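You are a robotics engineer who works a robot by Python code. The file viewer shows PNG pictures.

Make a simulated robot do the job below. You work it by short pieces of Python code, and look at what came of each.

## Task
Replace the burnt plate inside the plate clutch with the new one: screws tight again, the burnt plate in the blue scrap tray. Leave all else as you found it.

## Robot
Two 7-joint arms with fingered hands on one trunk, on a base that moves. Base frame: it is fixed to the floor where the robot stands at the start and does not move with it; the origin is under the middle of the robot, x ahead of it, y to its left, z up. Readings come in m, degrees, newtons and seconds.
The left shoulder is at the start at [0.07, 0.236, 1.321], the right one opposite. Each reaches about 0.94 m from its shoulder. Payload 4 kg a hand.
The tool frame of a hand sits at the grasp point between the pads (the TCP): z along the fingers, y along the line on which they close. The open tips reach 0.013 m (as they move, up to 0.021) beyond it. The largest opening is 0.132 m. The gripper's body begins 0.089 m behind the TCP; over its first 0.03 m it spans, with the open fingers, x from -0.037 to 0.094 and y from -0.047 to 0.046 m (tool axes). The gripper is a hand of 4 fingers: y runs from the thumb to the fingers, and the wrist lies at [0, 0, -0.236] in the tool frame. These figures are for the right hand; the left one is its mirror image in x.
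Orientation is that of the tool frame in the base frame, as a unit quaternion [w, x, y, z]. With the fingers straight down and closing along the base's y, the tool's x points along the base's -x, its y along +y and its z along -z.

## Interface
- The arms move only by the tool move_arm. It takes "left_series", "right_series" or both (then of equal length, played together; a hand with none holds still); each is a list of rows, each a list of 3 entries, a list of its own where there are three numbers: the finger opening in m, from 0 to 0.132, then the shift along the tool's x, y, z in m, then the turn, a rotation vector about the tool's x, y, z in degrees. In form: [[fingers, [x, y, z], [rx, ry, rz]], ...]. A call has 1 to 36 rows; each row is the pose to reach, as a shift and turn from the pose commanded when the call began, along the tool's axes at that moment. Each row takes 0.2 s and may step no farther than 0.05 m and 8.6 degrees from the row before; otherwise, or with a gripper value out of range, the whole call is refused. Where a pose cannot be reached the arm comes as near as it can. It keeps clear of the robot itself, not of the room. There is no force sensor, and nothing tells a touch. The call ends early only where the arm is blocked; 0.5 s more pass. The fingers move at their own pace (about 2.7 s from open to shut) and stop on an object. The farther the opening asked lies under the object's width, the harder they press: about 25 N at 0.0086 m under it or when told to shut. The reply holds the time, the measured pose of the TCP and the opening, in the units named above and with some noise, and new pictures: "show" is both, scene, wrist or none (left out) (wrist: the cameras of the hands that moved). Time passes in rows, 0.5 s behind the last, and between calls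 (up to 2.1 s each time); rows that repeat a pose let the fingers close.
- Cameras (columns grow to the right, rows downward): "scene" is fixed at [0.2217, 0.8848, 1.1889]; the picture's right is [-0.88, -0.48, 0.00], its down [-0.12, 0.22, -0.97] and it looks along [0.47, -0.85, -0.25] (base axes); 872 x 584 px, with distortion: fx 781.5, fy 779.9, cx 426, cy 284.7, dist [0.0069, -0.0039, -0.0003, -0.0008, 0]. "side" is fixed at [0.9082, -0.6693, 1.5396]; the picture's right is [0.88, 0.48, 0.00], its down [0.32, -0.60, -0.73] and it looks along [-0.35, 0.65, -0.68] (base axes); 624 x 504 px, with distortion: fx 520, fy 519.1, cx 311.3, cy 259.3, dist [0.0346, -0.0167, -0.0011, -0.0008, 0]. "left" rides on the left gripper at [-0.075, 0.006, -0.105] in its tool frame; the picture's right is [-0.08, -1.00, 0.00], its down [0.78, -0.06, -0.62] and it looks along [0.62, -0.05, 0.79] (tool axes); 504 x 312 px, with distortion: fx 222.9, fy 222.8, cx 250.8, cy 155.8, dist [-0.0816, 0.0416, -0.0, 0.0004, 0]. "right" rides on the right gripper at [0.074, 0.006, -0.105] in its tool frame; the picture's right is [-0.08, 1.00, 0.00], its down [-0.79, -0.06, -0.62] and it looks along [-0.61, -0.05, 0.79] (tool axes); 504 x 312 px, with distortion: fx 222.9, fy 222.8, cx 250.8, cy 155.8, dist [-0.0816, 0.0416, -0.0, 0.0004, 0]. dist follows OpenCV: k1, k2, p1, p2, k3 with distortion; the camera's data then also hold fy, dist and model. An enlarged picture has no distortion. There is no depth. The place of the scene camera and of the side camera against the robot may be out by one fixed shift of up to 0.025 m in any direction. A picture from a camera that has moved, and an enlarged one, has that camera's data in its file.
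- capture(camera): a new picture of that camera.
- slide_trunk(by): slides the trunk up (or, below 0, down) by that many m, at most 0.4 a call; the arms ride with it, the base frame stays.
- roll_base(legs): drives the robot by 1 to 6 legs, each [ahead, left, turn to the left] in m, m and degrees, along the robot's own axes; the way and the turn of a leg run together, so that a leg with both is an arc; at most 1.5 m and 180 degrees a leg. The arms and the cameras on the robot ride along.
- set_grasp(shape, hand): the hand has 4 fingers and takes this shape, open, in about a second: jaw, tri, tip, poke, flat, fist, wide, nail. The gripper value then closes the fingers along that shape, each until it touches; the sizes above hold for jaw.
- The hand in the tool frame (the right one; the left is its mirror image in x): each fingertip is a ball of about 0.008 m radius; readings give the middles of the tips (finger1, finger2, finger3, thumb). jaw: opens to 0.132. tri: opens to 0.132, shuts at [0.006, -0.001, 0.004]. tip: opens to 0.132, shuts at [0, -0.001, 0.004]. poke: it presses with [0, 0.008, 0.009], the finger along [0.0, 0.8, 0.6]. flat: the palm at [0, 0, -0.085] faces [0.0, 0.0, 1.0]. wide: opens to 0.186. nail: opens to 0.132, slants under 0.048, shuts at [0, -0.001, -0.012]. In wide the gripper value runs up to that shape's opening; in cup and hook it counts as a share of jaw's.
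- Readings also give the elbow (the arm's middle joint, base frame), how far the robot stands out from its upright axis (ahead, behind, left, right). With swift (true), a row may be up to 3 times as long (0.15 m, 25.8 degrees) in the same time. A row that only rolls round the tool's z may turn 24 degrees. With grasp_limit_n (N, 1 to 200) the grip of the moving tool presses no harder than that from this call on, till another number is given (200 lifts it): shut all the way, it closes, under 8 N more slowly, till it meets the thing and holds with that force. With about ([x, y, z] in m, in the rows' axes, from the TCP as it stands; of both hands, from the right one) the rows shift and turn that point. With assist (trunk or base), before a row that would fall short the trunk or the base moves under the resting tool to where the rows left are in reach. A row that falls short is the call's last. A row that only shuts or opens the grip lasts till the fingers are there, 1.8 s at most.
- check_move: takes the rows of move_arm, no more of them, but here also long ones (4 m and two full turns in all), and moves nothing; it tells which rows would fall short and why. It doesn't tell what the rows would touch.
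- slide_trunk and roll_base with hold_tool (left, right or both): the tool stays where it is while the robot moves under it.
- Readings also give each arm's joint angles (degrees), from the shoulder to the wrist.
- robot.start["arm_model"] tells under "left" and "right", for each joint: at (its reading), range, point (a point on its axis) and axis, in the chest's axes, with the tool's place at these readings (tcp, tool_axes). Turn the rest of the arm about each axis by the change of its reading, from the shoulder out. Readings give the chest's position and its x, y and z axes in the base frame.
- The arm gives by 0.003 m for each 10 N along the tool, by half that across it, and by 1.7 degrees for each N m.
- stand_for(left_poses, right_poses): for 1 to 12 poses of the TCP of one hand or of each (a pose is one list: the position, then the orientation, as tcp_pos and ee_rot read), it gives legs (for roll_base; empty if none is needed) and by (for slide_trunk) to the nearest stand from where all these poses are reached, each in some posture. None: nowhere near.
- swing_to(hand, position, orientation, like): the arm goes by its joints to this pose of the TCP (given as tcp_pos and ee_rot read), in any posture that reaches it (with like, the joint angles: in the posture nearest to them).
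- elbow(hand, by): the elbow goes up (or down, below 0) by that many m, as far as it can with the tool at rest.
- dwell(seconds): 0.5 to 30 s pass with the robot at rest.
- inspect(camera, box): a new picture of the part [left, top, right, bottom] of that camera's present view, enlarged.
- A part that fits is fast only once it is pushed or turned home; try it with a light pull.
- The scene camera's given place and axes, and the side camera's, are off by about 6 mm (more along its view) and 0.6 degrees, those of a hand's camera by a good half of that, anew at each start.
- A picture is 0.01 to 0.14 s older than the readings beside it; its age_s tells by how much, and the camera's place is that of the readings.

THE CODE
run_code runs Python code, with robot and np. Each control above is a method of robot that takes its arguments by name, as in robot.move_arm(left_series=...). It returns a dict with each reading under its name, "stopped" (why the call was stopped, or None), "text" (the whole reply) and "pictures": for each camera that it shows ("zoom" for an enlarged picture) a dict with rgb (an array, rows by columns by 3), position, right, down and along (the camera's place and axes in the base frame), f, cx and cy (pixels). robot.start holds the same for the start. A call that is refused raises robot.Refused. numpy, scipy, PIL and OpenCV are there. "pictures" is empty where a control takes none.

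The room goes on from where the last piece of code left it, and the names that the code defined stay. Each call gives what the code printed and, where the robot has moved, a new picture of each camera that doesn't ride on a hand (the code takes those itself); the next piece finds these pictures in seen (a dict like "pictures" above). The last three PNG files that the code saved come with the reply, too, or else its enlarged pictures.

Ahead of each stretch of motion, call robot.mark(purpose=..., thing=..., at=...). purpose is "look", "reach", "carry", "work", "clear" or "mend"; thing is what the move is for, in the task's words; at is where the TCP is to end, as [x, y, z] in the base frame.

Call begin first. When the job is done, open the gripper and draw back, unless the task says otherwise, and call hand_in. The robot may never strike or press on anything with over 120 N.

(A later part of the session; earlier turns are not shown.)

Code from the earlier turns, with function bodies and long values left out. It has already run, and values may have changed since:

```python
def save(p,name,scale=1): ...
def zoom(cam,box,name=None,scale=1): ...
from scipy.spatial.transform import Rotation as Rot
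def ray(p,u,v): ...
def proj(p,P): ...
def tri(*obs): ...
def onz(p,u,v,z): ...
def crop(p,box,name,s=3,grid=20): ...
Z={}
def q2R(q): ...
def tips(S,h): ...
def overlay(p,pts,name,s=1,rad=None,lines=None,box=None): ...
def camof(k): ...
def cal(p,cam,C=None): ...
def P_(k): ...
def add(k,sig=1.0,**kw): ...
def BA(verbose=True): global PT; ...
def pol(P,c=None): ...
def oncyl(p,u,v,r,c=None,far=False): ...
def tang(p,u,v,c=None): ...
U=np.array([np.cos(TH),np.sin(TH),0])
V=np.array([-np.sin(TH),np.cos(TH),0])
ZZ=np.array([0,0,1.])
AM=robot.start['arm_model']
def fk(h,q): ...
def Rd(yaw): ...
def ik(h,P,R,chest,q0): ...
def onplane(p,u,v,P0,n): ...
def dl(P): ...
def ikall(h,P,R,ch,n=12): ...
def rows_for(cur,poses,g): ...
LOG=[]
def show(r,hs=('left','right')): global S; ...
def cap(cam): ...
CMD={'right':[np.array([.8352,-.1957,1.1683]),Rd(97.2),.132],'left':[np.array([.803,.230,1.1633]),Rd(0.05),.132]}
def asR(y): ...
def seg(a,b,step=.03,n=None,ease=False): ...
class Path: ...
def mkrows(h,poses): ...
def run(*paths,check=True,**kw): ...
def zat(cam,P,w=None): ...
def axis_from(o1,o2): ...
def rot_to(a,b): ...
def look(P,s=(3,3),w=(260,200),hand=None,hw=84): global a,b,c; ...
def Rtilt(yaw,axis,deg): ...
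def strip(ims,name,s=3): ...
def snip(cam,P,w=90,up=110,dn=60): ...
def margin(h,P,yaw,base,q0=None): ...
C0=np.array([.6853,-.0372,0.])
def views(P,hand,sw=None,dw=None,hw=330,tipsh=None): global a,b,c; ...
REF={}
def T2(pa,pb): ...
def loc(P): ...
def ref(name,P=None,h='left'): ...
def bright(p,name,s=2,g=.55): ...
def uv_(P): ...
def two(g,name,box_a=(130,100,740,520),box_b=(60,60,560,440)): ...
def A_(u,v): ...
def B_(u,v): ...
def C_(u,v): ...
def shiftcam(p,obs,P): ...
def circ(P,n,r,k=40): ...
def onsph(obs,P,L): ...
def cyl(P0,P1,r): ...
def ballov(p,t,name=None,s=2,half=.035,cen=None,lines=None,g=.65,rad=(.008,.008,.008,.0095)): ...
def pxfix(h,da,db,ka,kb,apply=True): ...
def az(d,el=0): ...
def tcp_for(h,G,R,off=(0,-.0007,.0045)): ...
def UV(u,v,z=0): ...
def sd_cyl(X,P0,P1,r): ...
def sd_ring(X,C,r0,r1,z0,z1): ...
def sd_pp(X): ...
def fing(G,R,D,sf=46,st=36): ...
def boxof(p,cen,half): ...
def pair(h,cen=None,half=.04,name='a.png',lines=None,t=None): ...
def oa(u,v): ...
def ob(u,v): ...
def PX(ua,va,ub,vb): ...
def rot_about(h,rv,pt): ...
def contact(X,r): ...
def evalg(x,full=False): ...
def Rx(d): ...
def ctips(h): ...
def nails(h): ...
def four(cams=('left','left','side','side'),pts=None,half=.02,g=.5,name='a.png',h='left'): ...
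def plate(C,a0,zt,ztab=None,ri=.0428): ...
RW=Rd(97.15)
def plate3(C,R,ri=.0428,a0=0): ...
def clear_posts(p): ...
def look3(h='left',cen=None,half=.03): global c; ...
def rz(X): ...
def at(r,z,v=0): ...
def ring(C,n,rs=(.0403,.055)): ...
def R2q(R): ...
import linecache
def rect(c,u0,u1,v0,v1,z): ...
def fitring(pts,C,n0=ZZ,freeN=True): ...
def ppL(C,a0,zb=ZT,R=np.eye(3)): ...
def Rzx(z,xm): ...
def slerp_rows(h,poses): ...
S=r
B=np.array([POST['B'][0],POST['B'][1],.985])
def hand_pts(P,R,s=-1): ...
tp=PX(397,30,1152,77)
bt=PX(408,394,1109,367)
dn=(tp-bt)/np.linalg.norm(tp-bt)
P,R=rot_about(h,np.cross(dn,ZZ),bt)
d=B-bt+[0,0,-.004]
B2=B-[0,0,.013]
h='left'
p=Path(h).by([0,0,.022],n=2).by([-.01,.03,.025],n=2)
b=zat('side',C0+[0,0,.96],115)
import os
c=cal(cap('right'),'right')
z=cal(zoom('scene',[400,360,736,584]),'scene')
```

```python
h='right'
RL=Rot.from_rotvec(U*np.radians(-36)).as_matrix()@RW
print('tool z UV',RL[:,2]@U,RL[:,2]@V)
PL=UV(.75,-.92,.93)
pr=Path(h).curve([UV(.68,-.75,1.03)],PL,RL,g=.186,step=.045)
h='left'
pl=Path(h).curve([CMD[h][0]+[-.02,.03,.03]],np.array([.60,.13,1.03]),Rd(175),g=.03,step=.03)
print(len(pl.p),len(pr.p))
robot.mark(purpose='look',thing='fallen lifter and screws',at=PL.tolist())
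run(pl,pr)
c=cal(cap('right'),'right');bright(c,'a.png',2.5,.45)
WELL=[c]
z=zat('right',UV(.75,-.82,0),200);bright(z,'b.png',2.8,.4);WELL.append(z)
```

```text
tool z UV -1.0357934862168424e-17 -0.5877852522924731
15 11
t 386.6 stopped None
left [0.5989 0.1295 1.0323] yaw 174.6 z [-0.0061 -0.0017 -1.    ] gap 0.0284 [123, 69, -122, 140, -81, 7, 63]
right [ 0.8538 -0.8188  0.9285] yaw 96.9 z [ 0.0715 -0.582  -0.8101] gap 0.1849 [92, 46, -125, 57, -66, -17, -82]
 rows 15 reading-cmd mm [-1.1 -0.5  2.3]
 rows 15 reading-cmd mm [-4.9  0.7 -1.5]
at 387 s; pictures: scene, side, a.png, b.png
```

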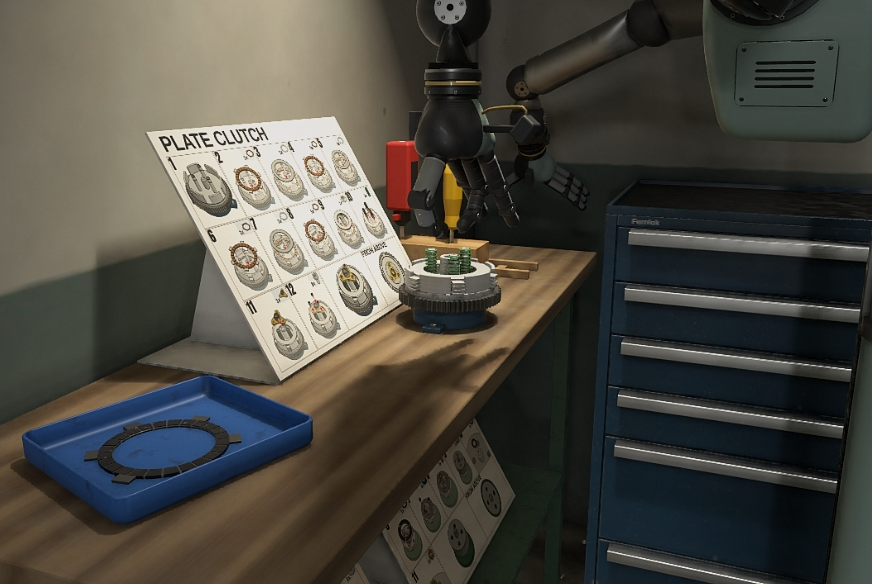

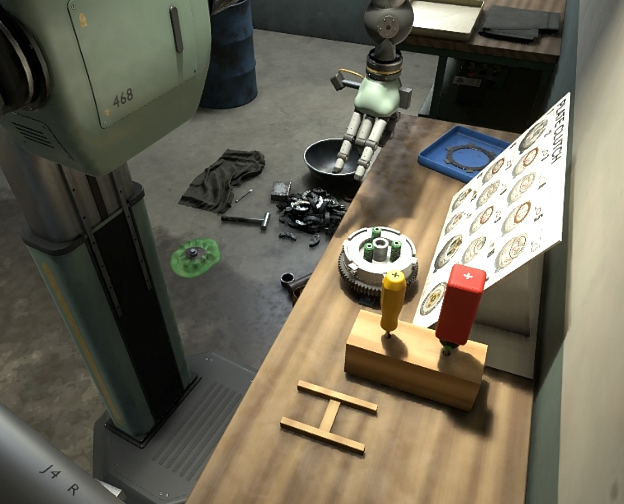

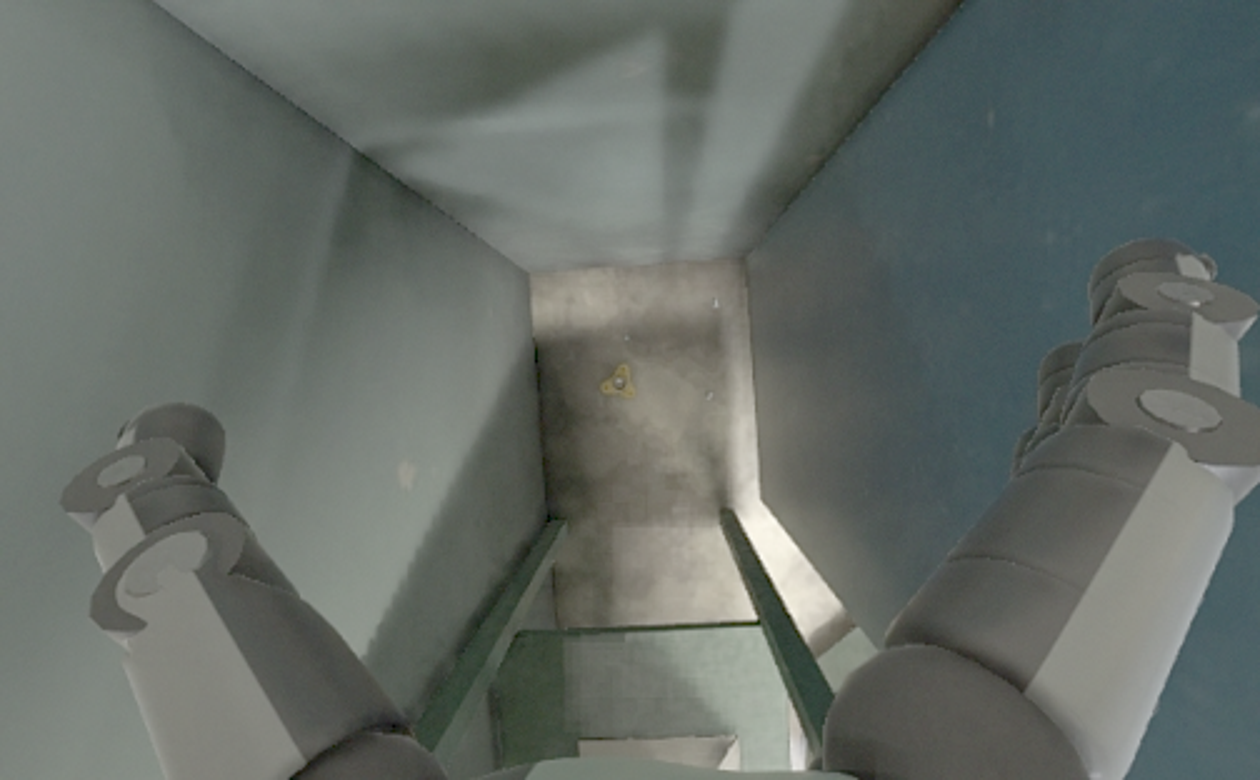

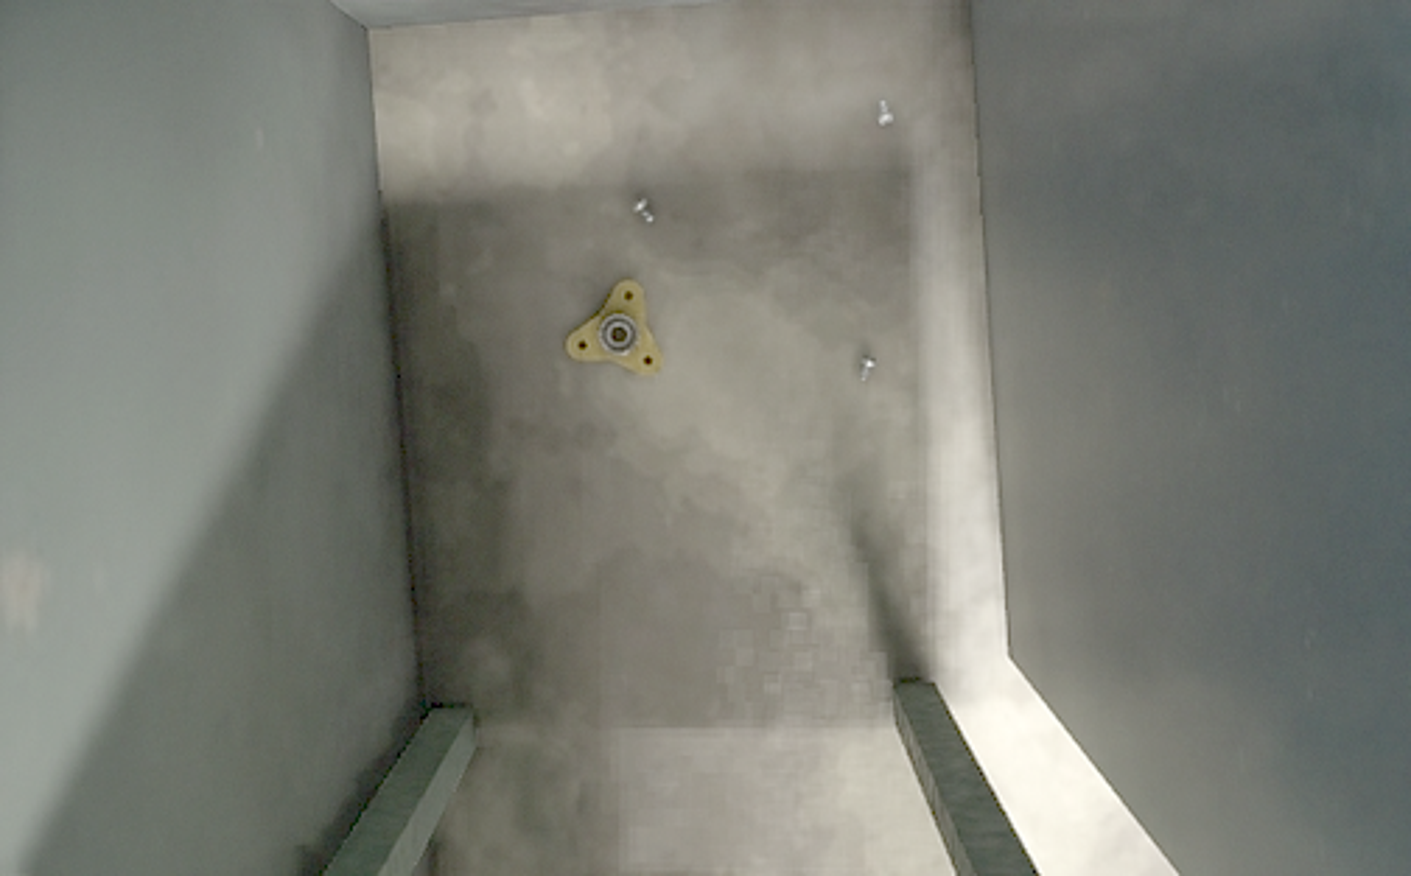

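```python
z=WELL[1];c=WELL[0]
def uv(X): return np.round([X@U,X@V,X[2]],4)
def oz(u,v,zz=0): return onz(z,u/2.8-.32,v/2.8-.32,zz)
def oc(u,v): return (c,u/2.5-.3,v/2.5-.3)
for n,pp,zz in [('lifter',(618,333),.014),('h1',(629,295),.004),('h2',(582,345),.004),('h3',(648,360),.004),('s1',(885,113),.004),('s2',(867,366),.004),('s3',(644,209),.004),('wallcorner',(369,29),0),('wall',(421,705),0),('cab corner',(1009,657),0),('cab',(972,10),0),('legF a',(895,681),0),('legF b',(934,681),0),('legB a',(432,706),0),('legB b',(474,707),0),('legB c',(476,740),0)]:
    print(n,uv(oz(*pp,zz)))
print('cam',uv(c['position']))
sc=cal(zoom('scene',[400,360,736,584]),'scene')
def os_(u,v): return (sc,u/1.7-.2,v/1.7-.2)
print('s1 scene',uv(onz(*os_(812,805),.005)),'s2',uv(onz(*os_(717,954),.004)),'wall',uv(onz(*os_(770,726),0)))
def onV(obs,v0):
    o,d=ray(*obs);return o+d*((v0-o@V)/(d@V))
def onU(obs,u0):
    o,d=ray(*obs);return o+d*((u0-o@U)/(d@U))
for n,pp in [('shelf corner top',(712,499)),('shelf/leg L',(656,487)),('leg top L',(678,0)),('leg top mid',(738,0)),('leg top R',(752,0)),('leg bot L',(632,990)),('leg bot mid',(696,990)),('leg bot R',(707,990)),('shelf front top',(490,990)),('shelf front bot',(508,990))]:
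    print(n,[uv(onV(os_(*pp),v0)) for v0 in (-.61,-.58)],uv(onU(os_(*pp),.60)))
print([uv(onV(oc(u,v),-.615)) for u,v in((520,632),(757,622),(560,630))])
z2=cal(zoom('right',[160,190,360,312]),'right');bright(z2,'a.png',2.8,.5)
```

```text
lifter [ 0.8059 -0.8967  0.014 ]
h1 [ 0.7973 -0.922   0.004 ]
h2 [ 0.8318 -0.8897  0.004 ]
h3 [ 0.787  -0.8766  0.004 ]
s1 [ 0.6159 -1.0342  0.004 ]
s2 [ 0.6379 -0.8634  0.004 ]
s3 [ 0.7833 -0.9801  0.004 ]
wallcorner [ 0.9653 -1.1164  0.    ]
wall [ 0.9613 -0.6446  0.    ]
cab corner [ 0.5521 -0.6574  0.    ]
cab [ 0.5531 -1.1     0.    ]
legF a [ 0.6308 -0.6448  0.    ]
legF b [ 0.6041 -0.6434  0.    ]
legB a [ 0.9536 -0.6435  0.    ]
legB b [ 0.9241 -0.6413  0.    ]
legB c [ 0.9242 -0.618   0.    ]
cam [ 0.7403 -0.9194  1.0584]
s1 scene [ 0.614  -1.0302  0.005 ] s2 [ 0.6362 -0.8635  0.004 ] wall [ 0.6565 -1.1161  0.    ]
shelf corner top [array([ 0.6035, -0.61  ,  0.4195]), array([ 0.5977, -0.58  ,  0.4355])] [ 0.6    -0.5918  0.4292]
shelf/leg L [array([ 0.63  , -0.61  ,  0.4204]), array([ 0.6237, -0.58  ,  0.4364])] [ 0.6    -0.467   0.4965]
leg top L [array([ 0.6303, -0.61  ,  0.6621]), array([ 0.624 , -0.58  ,  0.6731])] [ 0.6    -0.4658  0.715 ]
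leg top mid [array([ 0.6033, -0.61  ,  0.6658]), array([ 0.5975, -0.58  ,  0.6768])] [ 0.6   -0.593  0.672]
leg top R [array([ 0.597 , -0.61  ,  0.6667]), array([ 0.5914, -0.58  ,  0.6776])] [ 0.6    -0.626   0.6609]
leg bot L [array([ 0.6303, -0.61  ,  0.15  ]), array([ 0.624 , -0.58  ,  0.1715])] [ 0.6    -0.4657  0.2536]
leg bot mid [array([ 0.5991, -0.61  ,  0.1583]), array([ 0.5935, -0.58  ,  0.1797])] [ 0.6    -0.6147  0.155 ]
leg bot R [array([ 0.5938, -0.61  ,  0.1597]), array([ 0.5883, -0.58  ,  0.1811])] [ 0.6    -0.6435  0.1359]
shelf front top [array([ 0.7014, -0.61  ,  0.131 ]), array([ 0.6936, -0.58  ,  0.1529])] [ 0.6    -0.2185  0.4172]
shelf front bot [array([ 0.6922, -0.61  ,  0.1334]), array([ 0.6847, -0.58  ,  0.1553])] [ 0.6    -0.245   0.3997]
[array([ 0.9194, -0.615 ,  0.4186]), array([ 0.6369, -0.615 ,  0.4171]), array([ 0.8711, -0.615 ,  0.4165])]
at 387 s; pictures: a.png
```

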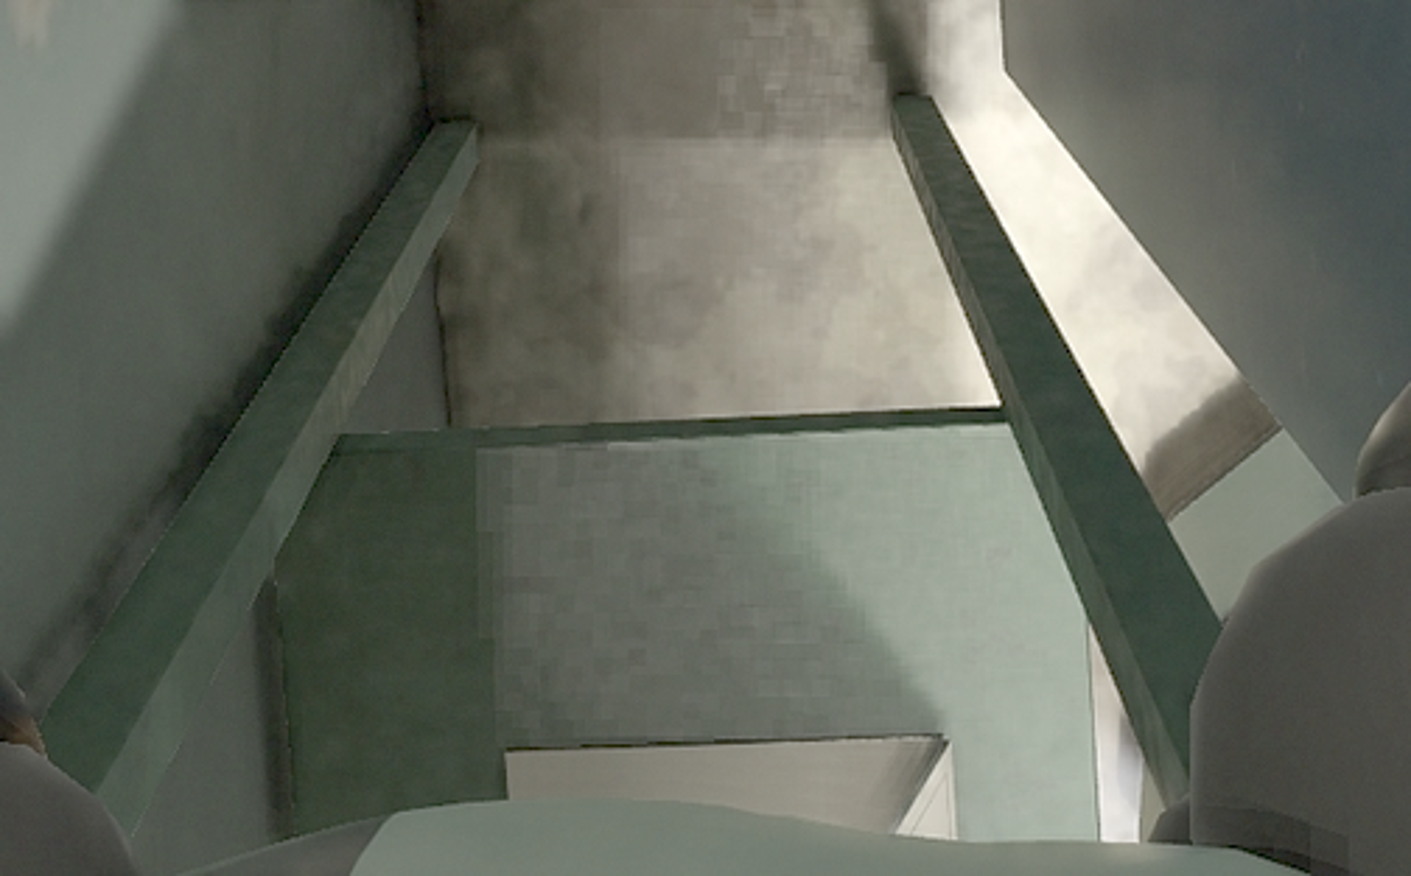

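```python
for k in ('l0','r0','l1','sc0','sd0'):
    p_=Z[k];print(k,np.round(p_['position'],3),np.round(p_['along'],2))
bright(Z['l0'],'a.png',2.6,.55)
bright(Z['sd0'],'b.png',2,.6)
sdn=cal(cap('side'),'side');bright(sdn,'c.png',2.4,.55)
print(AM['right']);print(S['chest position'],S['chest axes'])
```

```text
l0 [0.67  0.235 1.267] [-0.62 -0.05 -0.79]
r0 [ 0.432 -0.303  1.278] [ 0.62 -0.05 -0.79]
l1 [0.878 0.236 1.267] [-0.62 -0.05 -0.78]
sc0 [0.222 0.885 1.189] [ 0.47 -0.85 -0.25]
sd0 [ 0.908 -0.669  1.54 ] [-0.35  0.65 -0.68]
{'at': [-29.24, 143.5, 30.36, 108.62, -61.53, 37.74, 56.72], 'range': [[-66.0, 170.0], [-23.0, 147.0], [-147.0, 147.0], [2.0, 144.0], [-84.0, 84.0], [-115.0, 115.0], [-172.0, 172.0]], 'point': [[0.0651, -0.1619, 0.0006], [0.0651, -0.2352, 0.0006], [0.1058, -0.2971, 0.0738], [0.2289, -0.429, 0.2399], [0.4537, -0.2815, 0.1549], [0.4942, -0.3079, 0.0931], [0.4946, -0.3079, 0.0381]], 'axis': [[0.0, -1.0, 0.0003], [-0.8744, 0.0001, 0.4853], [0.3901, -0.5946, 0.703], [-0.1928, 0.6938, 0.6938], [0.6571, -0.4338, 0.6164], [0.5487, 0.836, 0.0035], [0.0065, -0.0001, -1.0]], 'slides': [False, False, False, False, False, False, False], 'tcp': [0.4958, -0.3079, -0.1432], 'tool_axes': [[-1.0, 0.0, -0.0065], [0.0, 1.0, -0.0001], [0.0065, -0.0001, -1.0]]}
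[0.2517, -0.1788, 1.3199] [[1.0, -0.0006, -0.0031], [0.0006, 1.0, 0.0006], [0.0031, -0.0006, 1.0]]
at 387 s; pictures: a.png, b.png, c.png
```

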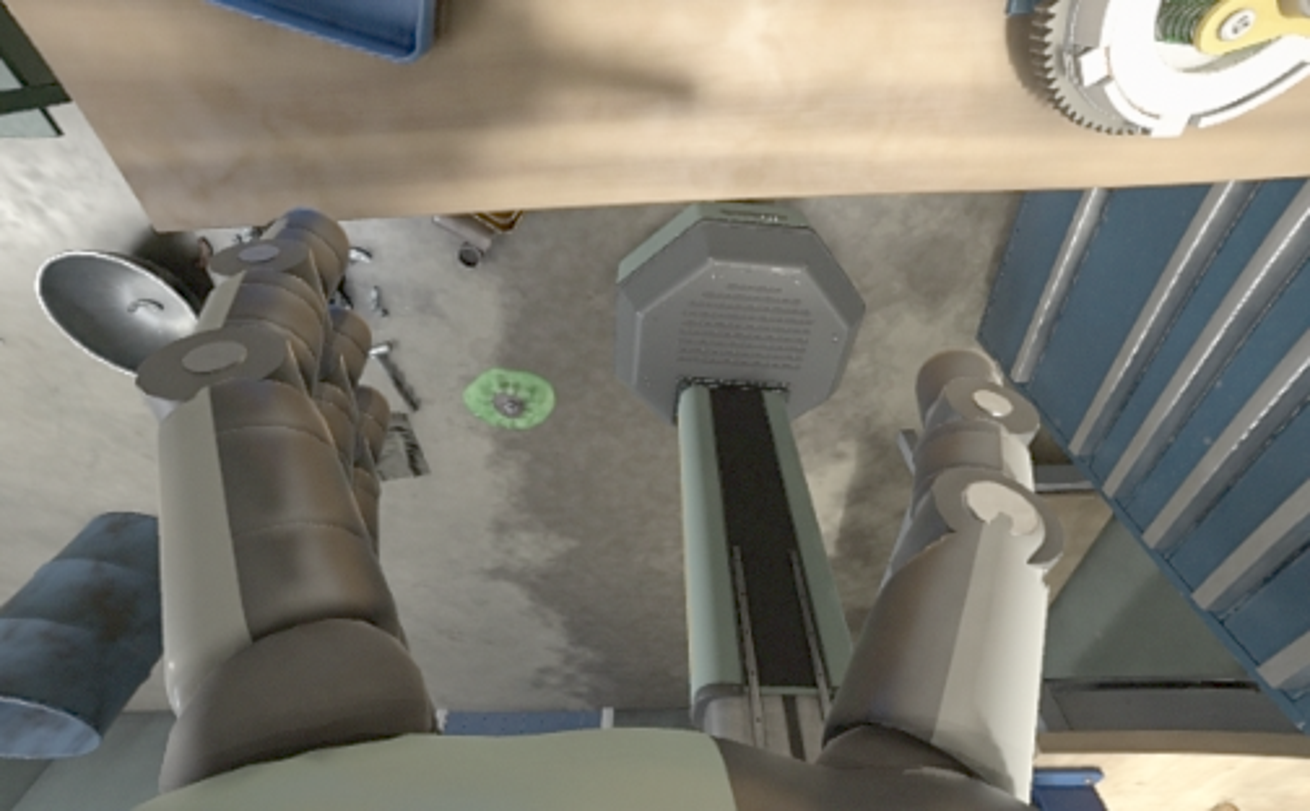

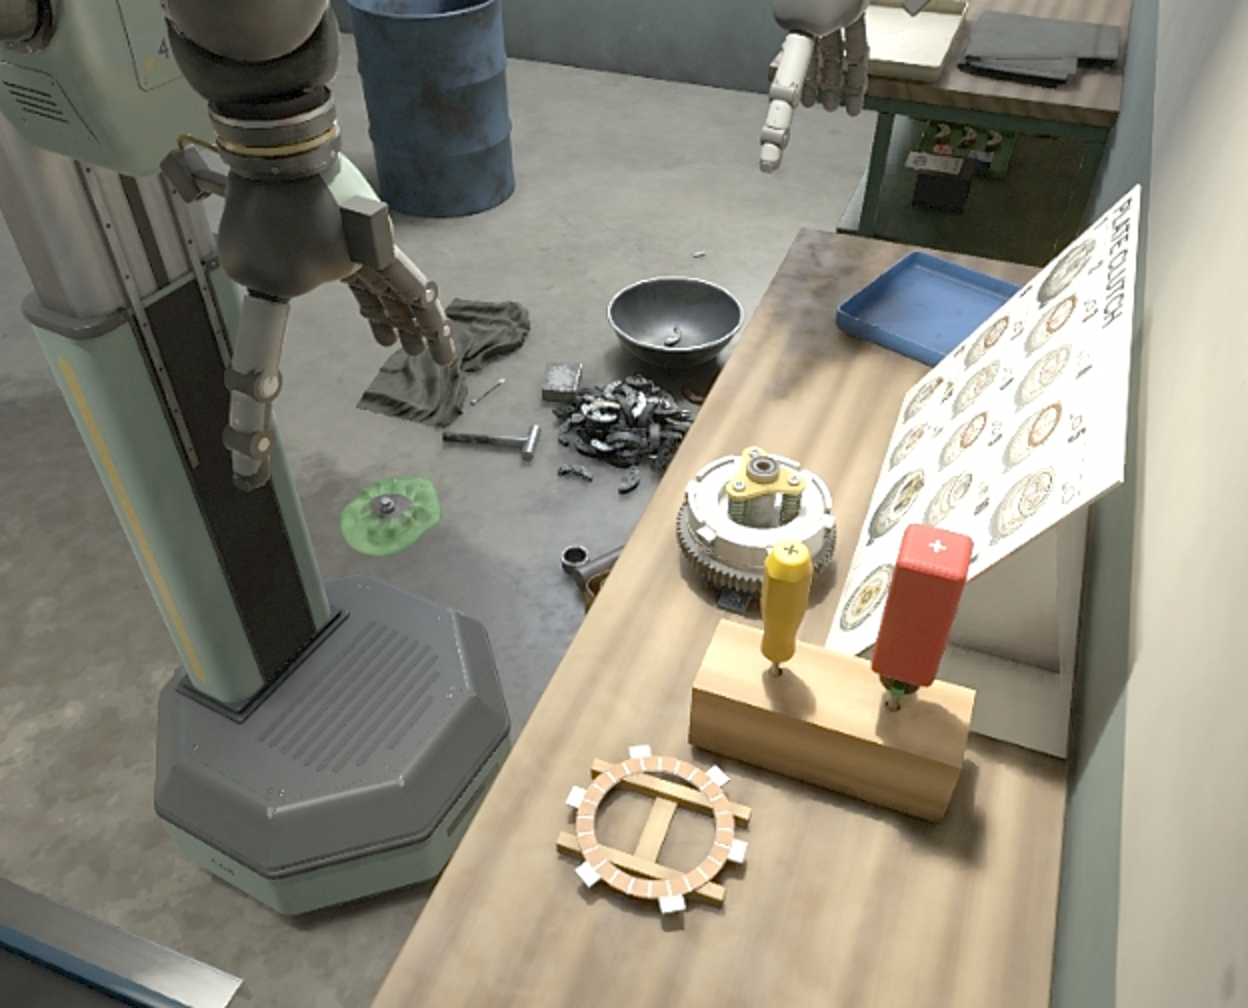

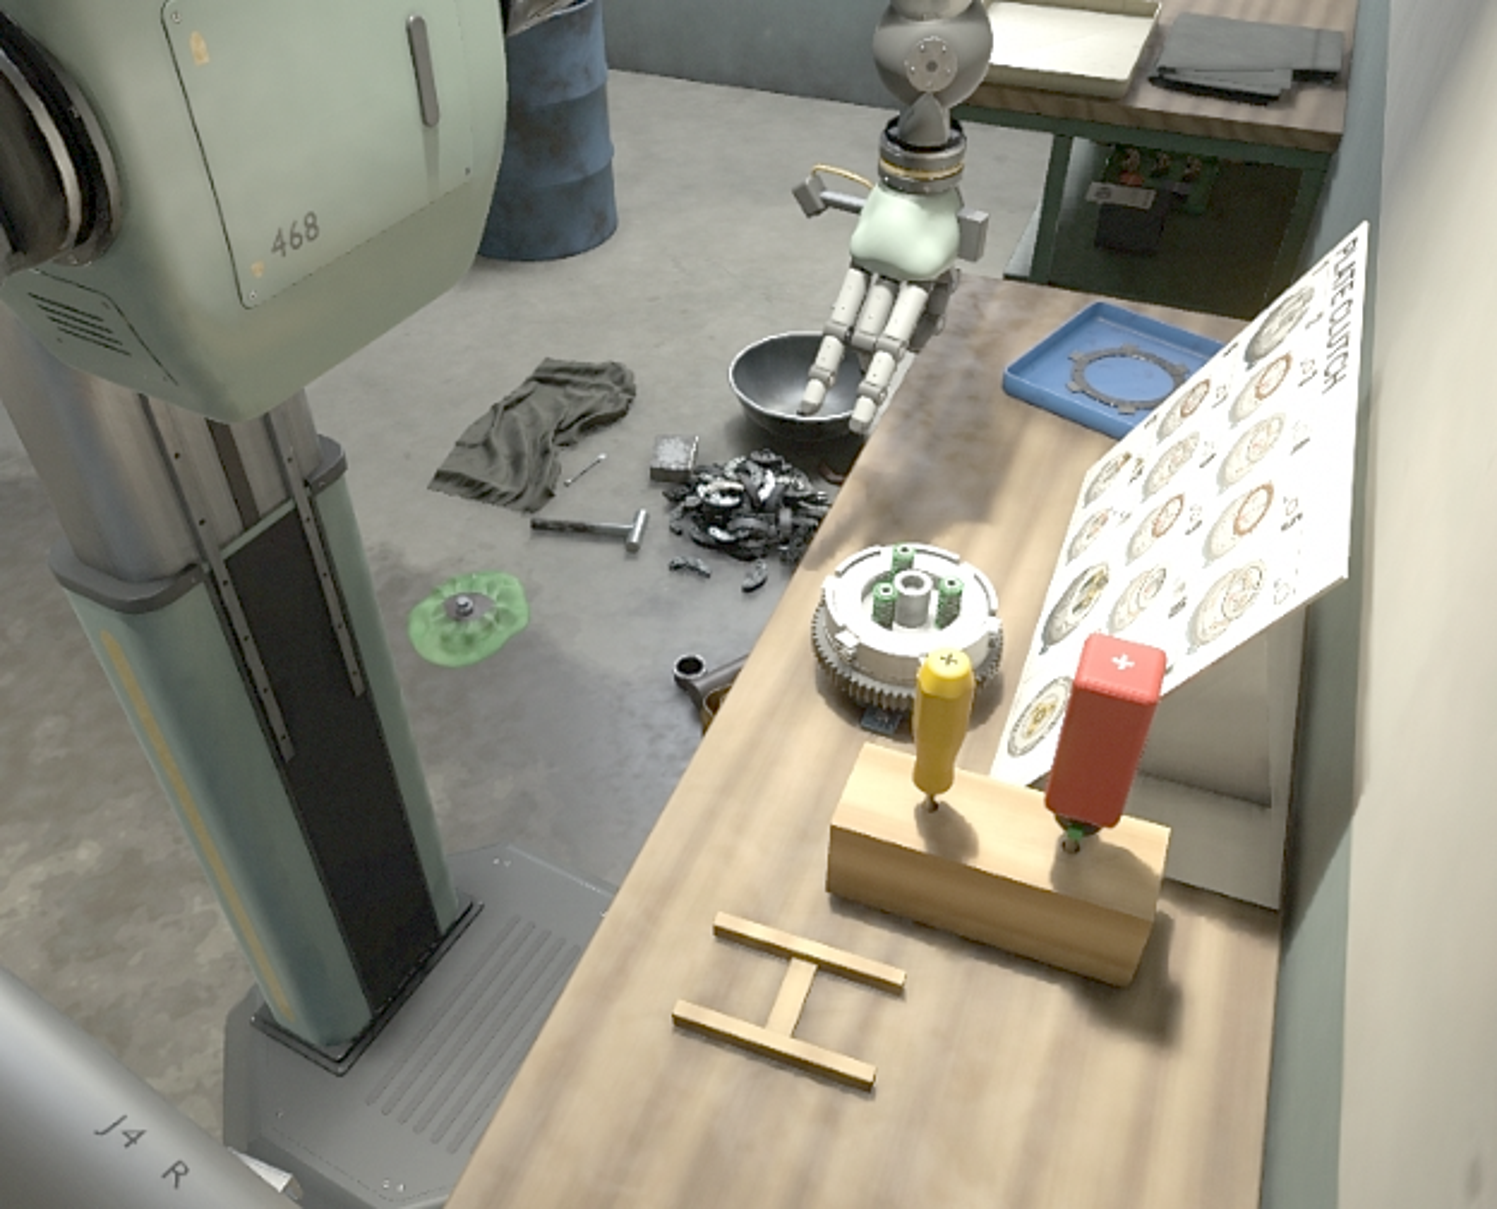

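```python
sd0=cal(Z['sd0'],'side');l0=cal(Z['l0'],'left');l1=cal(Z['l1'],'left')
def shifted(p,d): q=dict(p);q['position']=np.array(p['position'])-np.array(d);return q
sdn2=shifted(sdn,[.2485+.0011,-.1749+.0012,0]);scn=shifted(cal(cap('scene'),'scene'),[.2485+.0011,-.1749+.0012,0])
B_=lambda u,v:(sd0,u/2-.25,v/2-.25);A_=lambda u,v:(l0,u/2.6-.3,v/2.6-.3);C_=lambda u,v:(sdn2,u/2.4-.3,v/2.4-.3)
for n,o in [('top FR',(B_(403,783),A_(794,266))),('top FL',(B_(453,615),A_(711,262))),('skirt FR',(B_(429,839),A_(803,227))),('skirt FL',(B_(511,722),A_(697,221))),('skirt RF',(B_(263,862),A_(865,305))),('skirt LF',(B_(483,624),A_(617,286))),('col foot R',(B_(241,724),C_(340,1074))),('col foot L',(B_(347,612),C_(484,904))),('col top R',(B_(75,335),C_(128,612))),('rail R end',(B_(193,466),C_(287,760))),('chest bot FR',(B_(140,175),C_(235,420))),('text4',(B_(163,50),C_(280,245))),('vent',(B_(5,82),C_(30,294)))]:
    X,e=tri(*o);print(n,X.round(3),np.round(e,3))
for pp in ((704,0),(712,90),(718,125),(735,137),(800,140),(860,140),(871,132),(740,42),(738,102),(834,42),(831,101)):
    o,d=ray(scn,*pp);print(pp,[(o+d*((y0-o[1])/d[1])).round(3) for y0 in (.15,-.15)])
for pp in ((505,100),(490,200),(465,275),(400,325),(253,297),(467,172),(175,15),(100,355),(10,300),(110,180)):
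    o,d=ray(*C_(*pp));print(pp,[(o+d*((x0-o[0])/d[0])).round(3) for x0 in (.14,)],(o+d*((-.15-o[1])/d[1])).round(3))
bright(cal(zoom('scene',[640,0,872,156]),'scene'),'a.png',1.4,.6)
bright(l1,'b.png',2.4,.55)
```

```text
top FR [ 0.216 -0.083  0.234] [0.004 0.004]
top FL [0.246 0.094 0.413] [0.044 0.044]
skirt FR [ 0.266 -0.106  0.155] [0.004 0.004]
skirt FL [0.272 0.11  0.186] [0.003 0.003]
skirt RF [ 0.119 -0.264  0.204] [0.014 0.014]
skirt LF [0.122 0.256 0.192] [0.006 0.006]
col foot R [-0.065 -0.122  0.244] [0.004 0.004]
col foot L [-0.042  0.11   0.282] [0.002 0.002]
col top R [-0.055 -0.13   0.942] [0.003 0.003]
rail R end [-0.047 -0.059  0.714] [0.003 0.003]
chest bot FR [ 0.101 -0.106  1.141] [0.004 0.004]
text4 [ 0.133 -0.069  1.241] [0.003 0.003]
vent [ 0.039 -0.154  1.226] [0.004 0.004]
(704, 0) [array([0.132, 0.15 , 1.281]), array([ 0.187, -0.15 ,  1.309])]
(712, 90) [array([0.115, 0.15 , 1.189]), array([ 0.165, -0.15 ,  1.187])]
(718, 125) [array([0.106, 0.15 , 1.153]), array([ 0.152, -0.15 ,  1.138])]
(735, 137) [array([0.087, 0.15 , 1.141]), array([ 0.127, -0.15 ,  1.122])]
(800, 140) [array([0.024, 0.15 , 1.14 ]), array([ 0.043, -0.15 ,  1.121])]
(860, 140) [array([-0.031,  0.15 ,  1.142]), array([-0.029, -0.15 ,  1.123])]
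(871, 132) [array([-0.039,  0.15 ,  1.15 ]), array([-0.041, -0.15 ,  1.134])]
(740, 42) [array([0.092, 0.15 , 1.238]), array([ 0.133, -0.15 ,  1.252])]
(738, 102) [array([0.088, 0.15 , 1.177]), array([ 0.128, -0.15 ,  1.171])]
(834, 42) [array([0.004, 0.15 , 1.236]), array([ 0.017, -0.15 ,  1.249])]
(831, 101) [array([-0.   ,  0.15 ,  1.179]), array([ 0.011, -0.15 ,  1.174])]
(505, 100) [array([0.14 , 0.12 , 1.256])] [ 0.361 -0.15   1.382]
(490, 200) [array([0.14 , 0.092, 1.203])] [ 0.347 -0.15   1.343]
(465, 275) [array([0.14 , 0.058, 1.168])] [ 0.328 -0.15   1.308]
(400, 325) [array([ 0.14 , -0.007,  1.164])] [ 0.287 -0.15   1.274]
(253, 297) [array([ 0.14 , -0.104,  1.228])] [ 0.198 -0.15   1.264]
(467, 172) [array([0.14 , 0.075, 1.228])] [ 0.338 -0.15   1.352]
(175, 15) [array([ 0.14 , -0.1  ,  1.364])] [ 0.203 -0.15   1.386]
(100, 355) [array([ 0.14 , -0.196,  1.241])] [ 0.064 -0.15   1.195]
(10, 300) [array([ 0.14 , -0.225,  1.283])] [ 0.003 -0.15   1.212]
(110, 180) [array([ 0.14 , -0.16 ,  1.311])] [ 0.126 -0.15   1.304]
at 387 s; pictures: a.png, b.png
```

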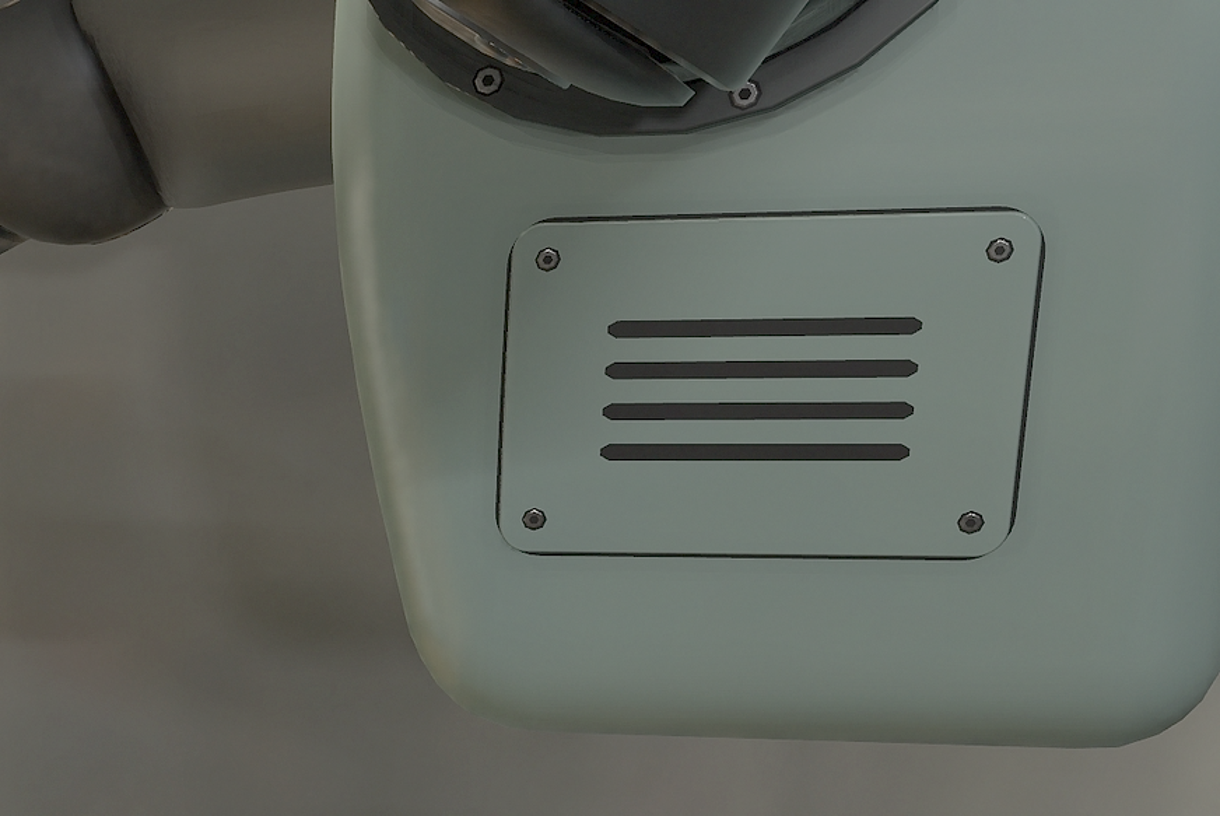

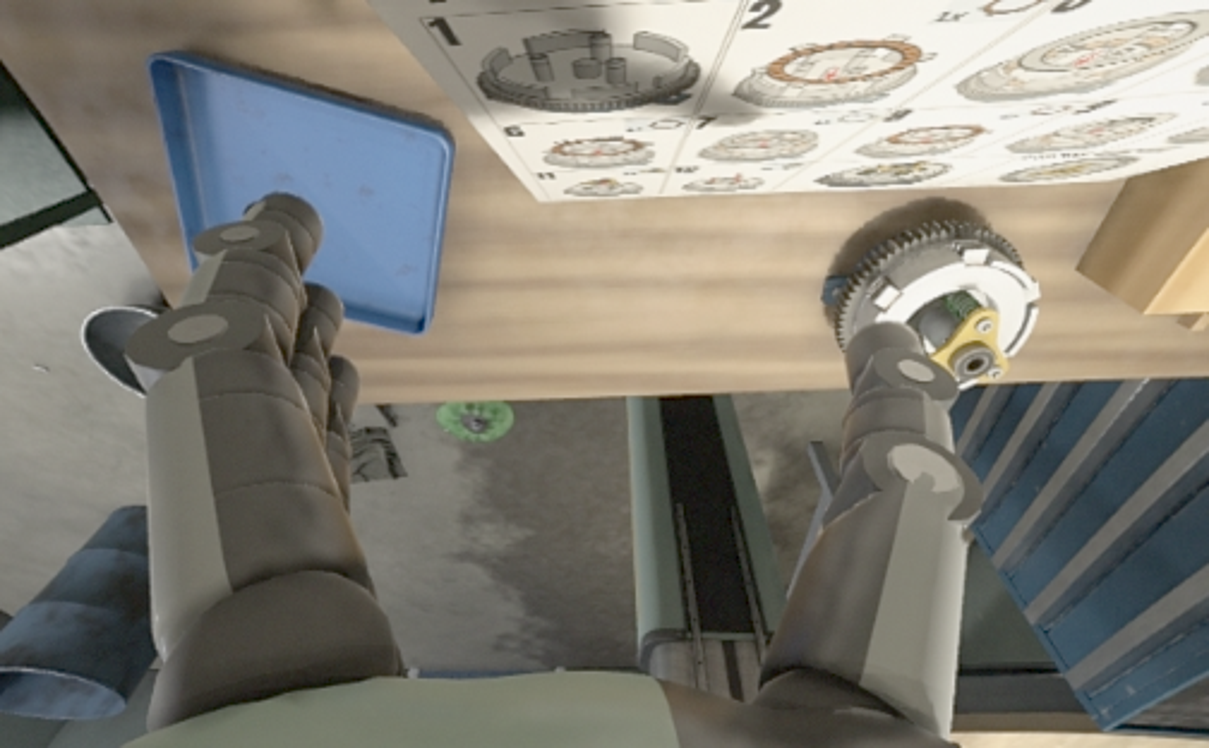

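```python
o2=lambda u,v:(z2,u/2.8-.32,v/2.8-.32)
for n,pp in [('base plate back',(507,750)),('base plate front',(945,738)),('shelf top back',(335,452)),('shelf top front',(1010,422))]:
    print(n,uv(onz(*o2(*pp),.42)))
pc=onz(*os_(508,600),.421);print('poster corner',uv(pc))
print('poster right edge',[uv(onV(os_(*pp),pc@V)) for pp in((330,255),(420,430))],'bottom edge',uv(onz(*os_(300,985),.421)))
for pp in ((400,820),(0,908),(45,985)): print(pp,uv(onz(*os_(*pp),.421)))
sdn=cal(cap('side'),'side');oS=lambda u,v:(sdn,u/2.4-.3,v/2.4-.3)
for n,pp in [('rod',(688,670)),('basket',(712,725)),('fan',(470,660)),('shoe',(755,585)),('hammer',(635,545))]: print(n,uv(onz(*oS(*pp),.02)))
z3=cal(zoom('scene',[260,400,540,584]),'scene');bright(z3,'a.png',1.6,.45)
z4=cal(zoom('scene',[470,230,680,371]),'scene');bright(z4,'b.png',1.6,.45)
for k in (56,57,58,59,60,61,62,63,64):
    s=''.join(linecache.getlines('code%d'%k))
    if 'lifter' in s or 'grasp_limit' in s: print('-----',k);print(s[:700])
for L in LOG:
    if 70<L['time_s']<112: print(L['time_s'],L['right_shape'],np.round(L['right_tcp_pos'],4),L['right_finger_gap'])
```

```text
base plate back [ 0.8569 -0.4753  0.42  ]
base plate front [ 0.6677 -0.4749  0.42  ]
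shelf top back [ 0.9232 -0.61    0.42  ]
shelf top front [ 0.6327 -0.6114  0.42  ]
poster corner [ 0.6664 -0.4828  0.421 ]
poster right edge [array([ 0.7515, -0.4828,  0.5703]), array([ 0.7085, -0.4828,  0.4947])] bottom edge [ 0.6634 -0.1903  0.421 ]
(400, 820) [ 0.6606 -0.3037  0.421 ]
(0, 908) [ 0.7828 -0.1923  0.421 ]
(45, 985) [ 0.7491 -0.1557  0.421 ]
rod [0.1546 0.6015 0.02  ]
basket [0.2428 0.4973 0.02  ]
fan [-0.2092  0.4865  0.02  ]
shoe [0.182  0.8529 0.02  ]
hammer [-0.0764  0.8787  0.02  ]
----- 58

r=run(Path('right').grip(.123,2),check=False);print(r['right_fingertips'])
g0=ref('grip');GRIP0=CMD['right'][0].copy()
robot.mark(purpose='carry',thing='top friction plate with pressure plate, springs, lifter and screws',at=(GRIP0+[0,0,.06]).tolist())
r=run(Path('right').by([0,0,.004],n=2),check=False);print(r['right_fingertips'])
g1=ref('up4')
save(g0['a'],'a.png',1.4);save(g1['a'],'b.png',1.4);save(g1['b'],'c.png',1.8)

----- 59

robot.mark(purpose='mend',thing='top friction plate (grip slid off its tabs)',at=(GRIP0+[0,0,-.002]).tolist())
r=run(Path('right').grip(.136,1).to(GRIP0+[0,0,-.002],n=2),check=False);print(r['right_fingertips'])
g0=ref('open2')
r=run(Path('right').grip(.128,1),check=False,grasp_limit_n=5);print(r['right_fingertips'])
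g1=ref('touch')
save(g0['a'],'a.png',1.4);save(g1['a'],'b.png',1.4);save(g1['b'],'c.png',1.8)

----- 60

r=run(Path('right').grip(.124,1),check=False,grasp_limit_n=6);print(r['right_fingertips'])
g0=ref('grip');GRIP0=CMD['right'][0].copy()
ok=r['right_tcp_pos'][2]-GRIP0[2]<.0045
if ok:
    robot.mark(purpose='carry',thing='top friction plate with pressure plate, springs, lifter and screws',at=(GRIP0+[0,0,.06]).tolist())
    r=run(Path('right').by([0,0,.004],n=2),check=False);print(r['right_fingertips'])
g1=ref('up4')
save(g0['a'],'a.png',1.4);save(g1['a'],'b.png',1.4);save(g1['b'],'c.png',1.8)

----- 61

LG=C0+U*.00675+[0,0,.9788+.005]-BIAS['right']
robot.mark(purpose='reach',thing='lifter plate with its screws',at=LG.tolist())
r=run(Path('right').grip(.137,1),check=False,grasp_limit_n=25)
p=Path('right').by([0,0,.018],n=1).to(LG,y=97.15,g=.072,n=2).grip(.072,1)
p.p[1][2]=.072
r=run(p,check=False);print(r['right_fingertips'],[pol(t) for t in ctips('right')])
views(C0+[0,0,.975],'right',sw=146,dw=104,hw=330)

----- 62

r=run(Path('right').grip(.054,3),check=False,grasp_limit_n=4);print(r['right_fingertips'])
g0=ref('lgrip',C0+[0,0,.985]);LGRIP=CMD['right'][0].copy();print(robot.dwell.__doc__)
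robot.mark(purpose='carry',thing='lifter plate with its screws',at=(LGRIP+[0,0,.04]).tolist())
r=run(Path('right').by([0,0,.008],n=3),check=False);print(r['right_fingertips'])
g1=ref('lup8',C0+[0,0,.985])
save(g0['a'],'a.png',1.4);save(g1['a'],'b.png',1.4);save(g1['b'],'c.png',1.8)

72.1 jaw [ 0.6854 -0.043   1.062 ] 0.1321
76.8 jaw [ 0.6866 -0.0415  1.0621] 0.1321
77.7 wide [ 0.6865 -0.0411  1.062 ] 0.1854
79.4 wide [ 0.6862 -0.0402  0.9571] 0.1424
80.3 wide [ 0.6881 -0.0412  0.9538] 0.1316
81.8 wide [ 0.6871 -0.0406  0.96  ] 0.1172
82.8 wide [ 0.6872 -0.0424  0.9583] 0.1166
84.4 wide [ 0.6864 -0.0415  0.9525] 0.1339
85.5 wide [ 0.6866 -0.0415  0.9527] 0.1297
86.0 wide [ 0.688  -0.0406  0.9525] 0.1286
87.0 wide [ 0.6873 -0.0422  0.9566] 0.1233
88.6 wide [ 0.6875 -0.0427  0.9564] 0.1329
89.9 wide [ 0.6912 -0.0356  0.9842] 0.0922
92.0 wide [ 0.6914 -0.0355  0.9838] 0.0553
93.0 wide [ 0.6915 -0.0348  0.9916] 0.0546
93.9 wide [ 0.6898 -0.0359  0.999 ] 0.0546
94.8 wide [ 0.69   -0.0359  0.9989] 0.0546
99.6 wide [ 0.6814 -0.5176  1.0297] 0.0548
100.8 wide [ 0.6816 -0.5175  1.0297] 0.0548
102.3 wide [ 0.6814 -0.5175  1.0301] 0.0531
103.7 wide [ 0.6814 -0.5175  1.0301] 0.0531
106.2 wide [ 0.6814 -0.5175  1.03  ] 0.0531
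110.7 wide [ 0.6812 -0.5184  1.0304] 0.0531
at 387 s; pictures: a.png, b.png
```

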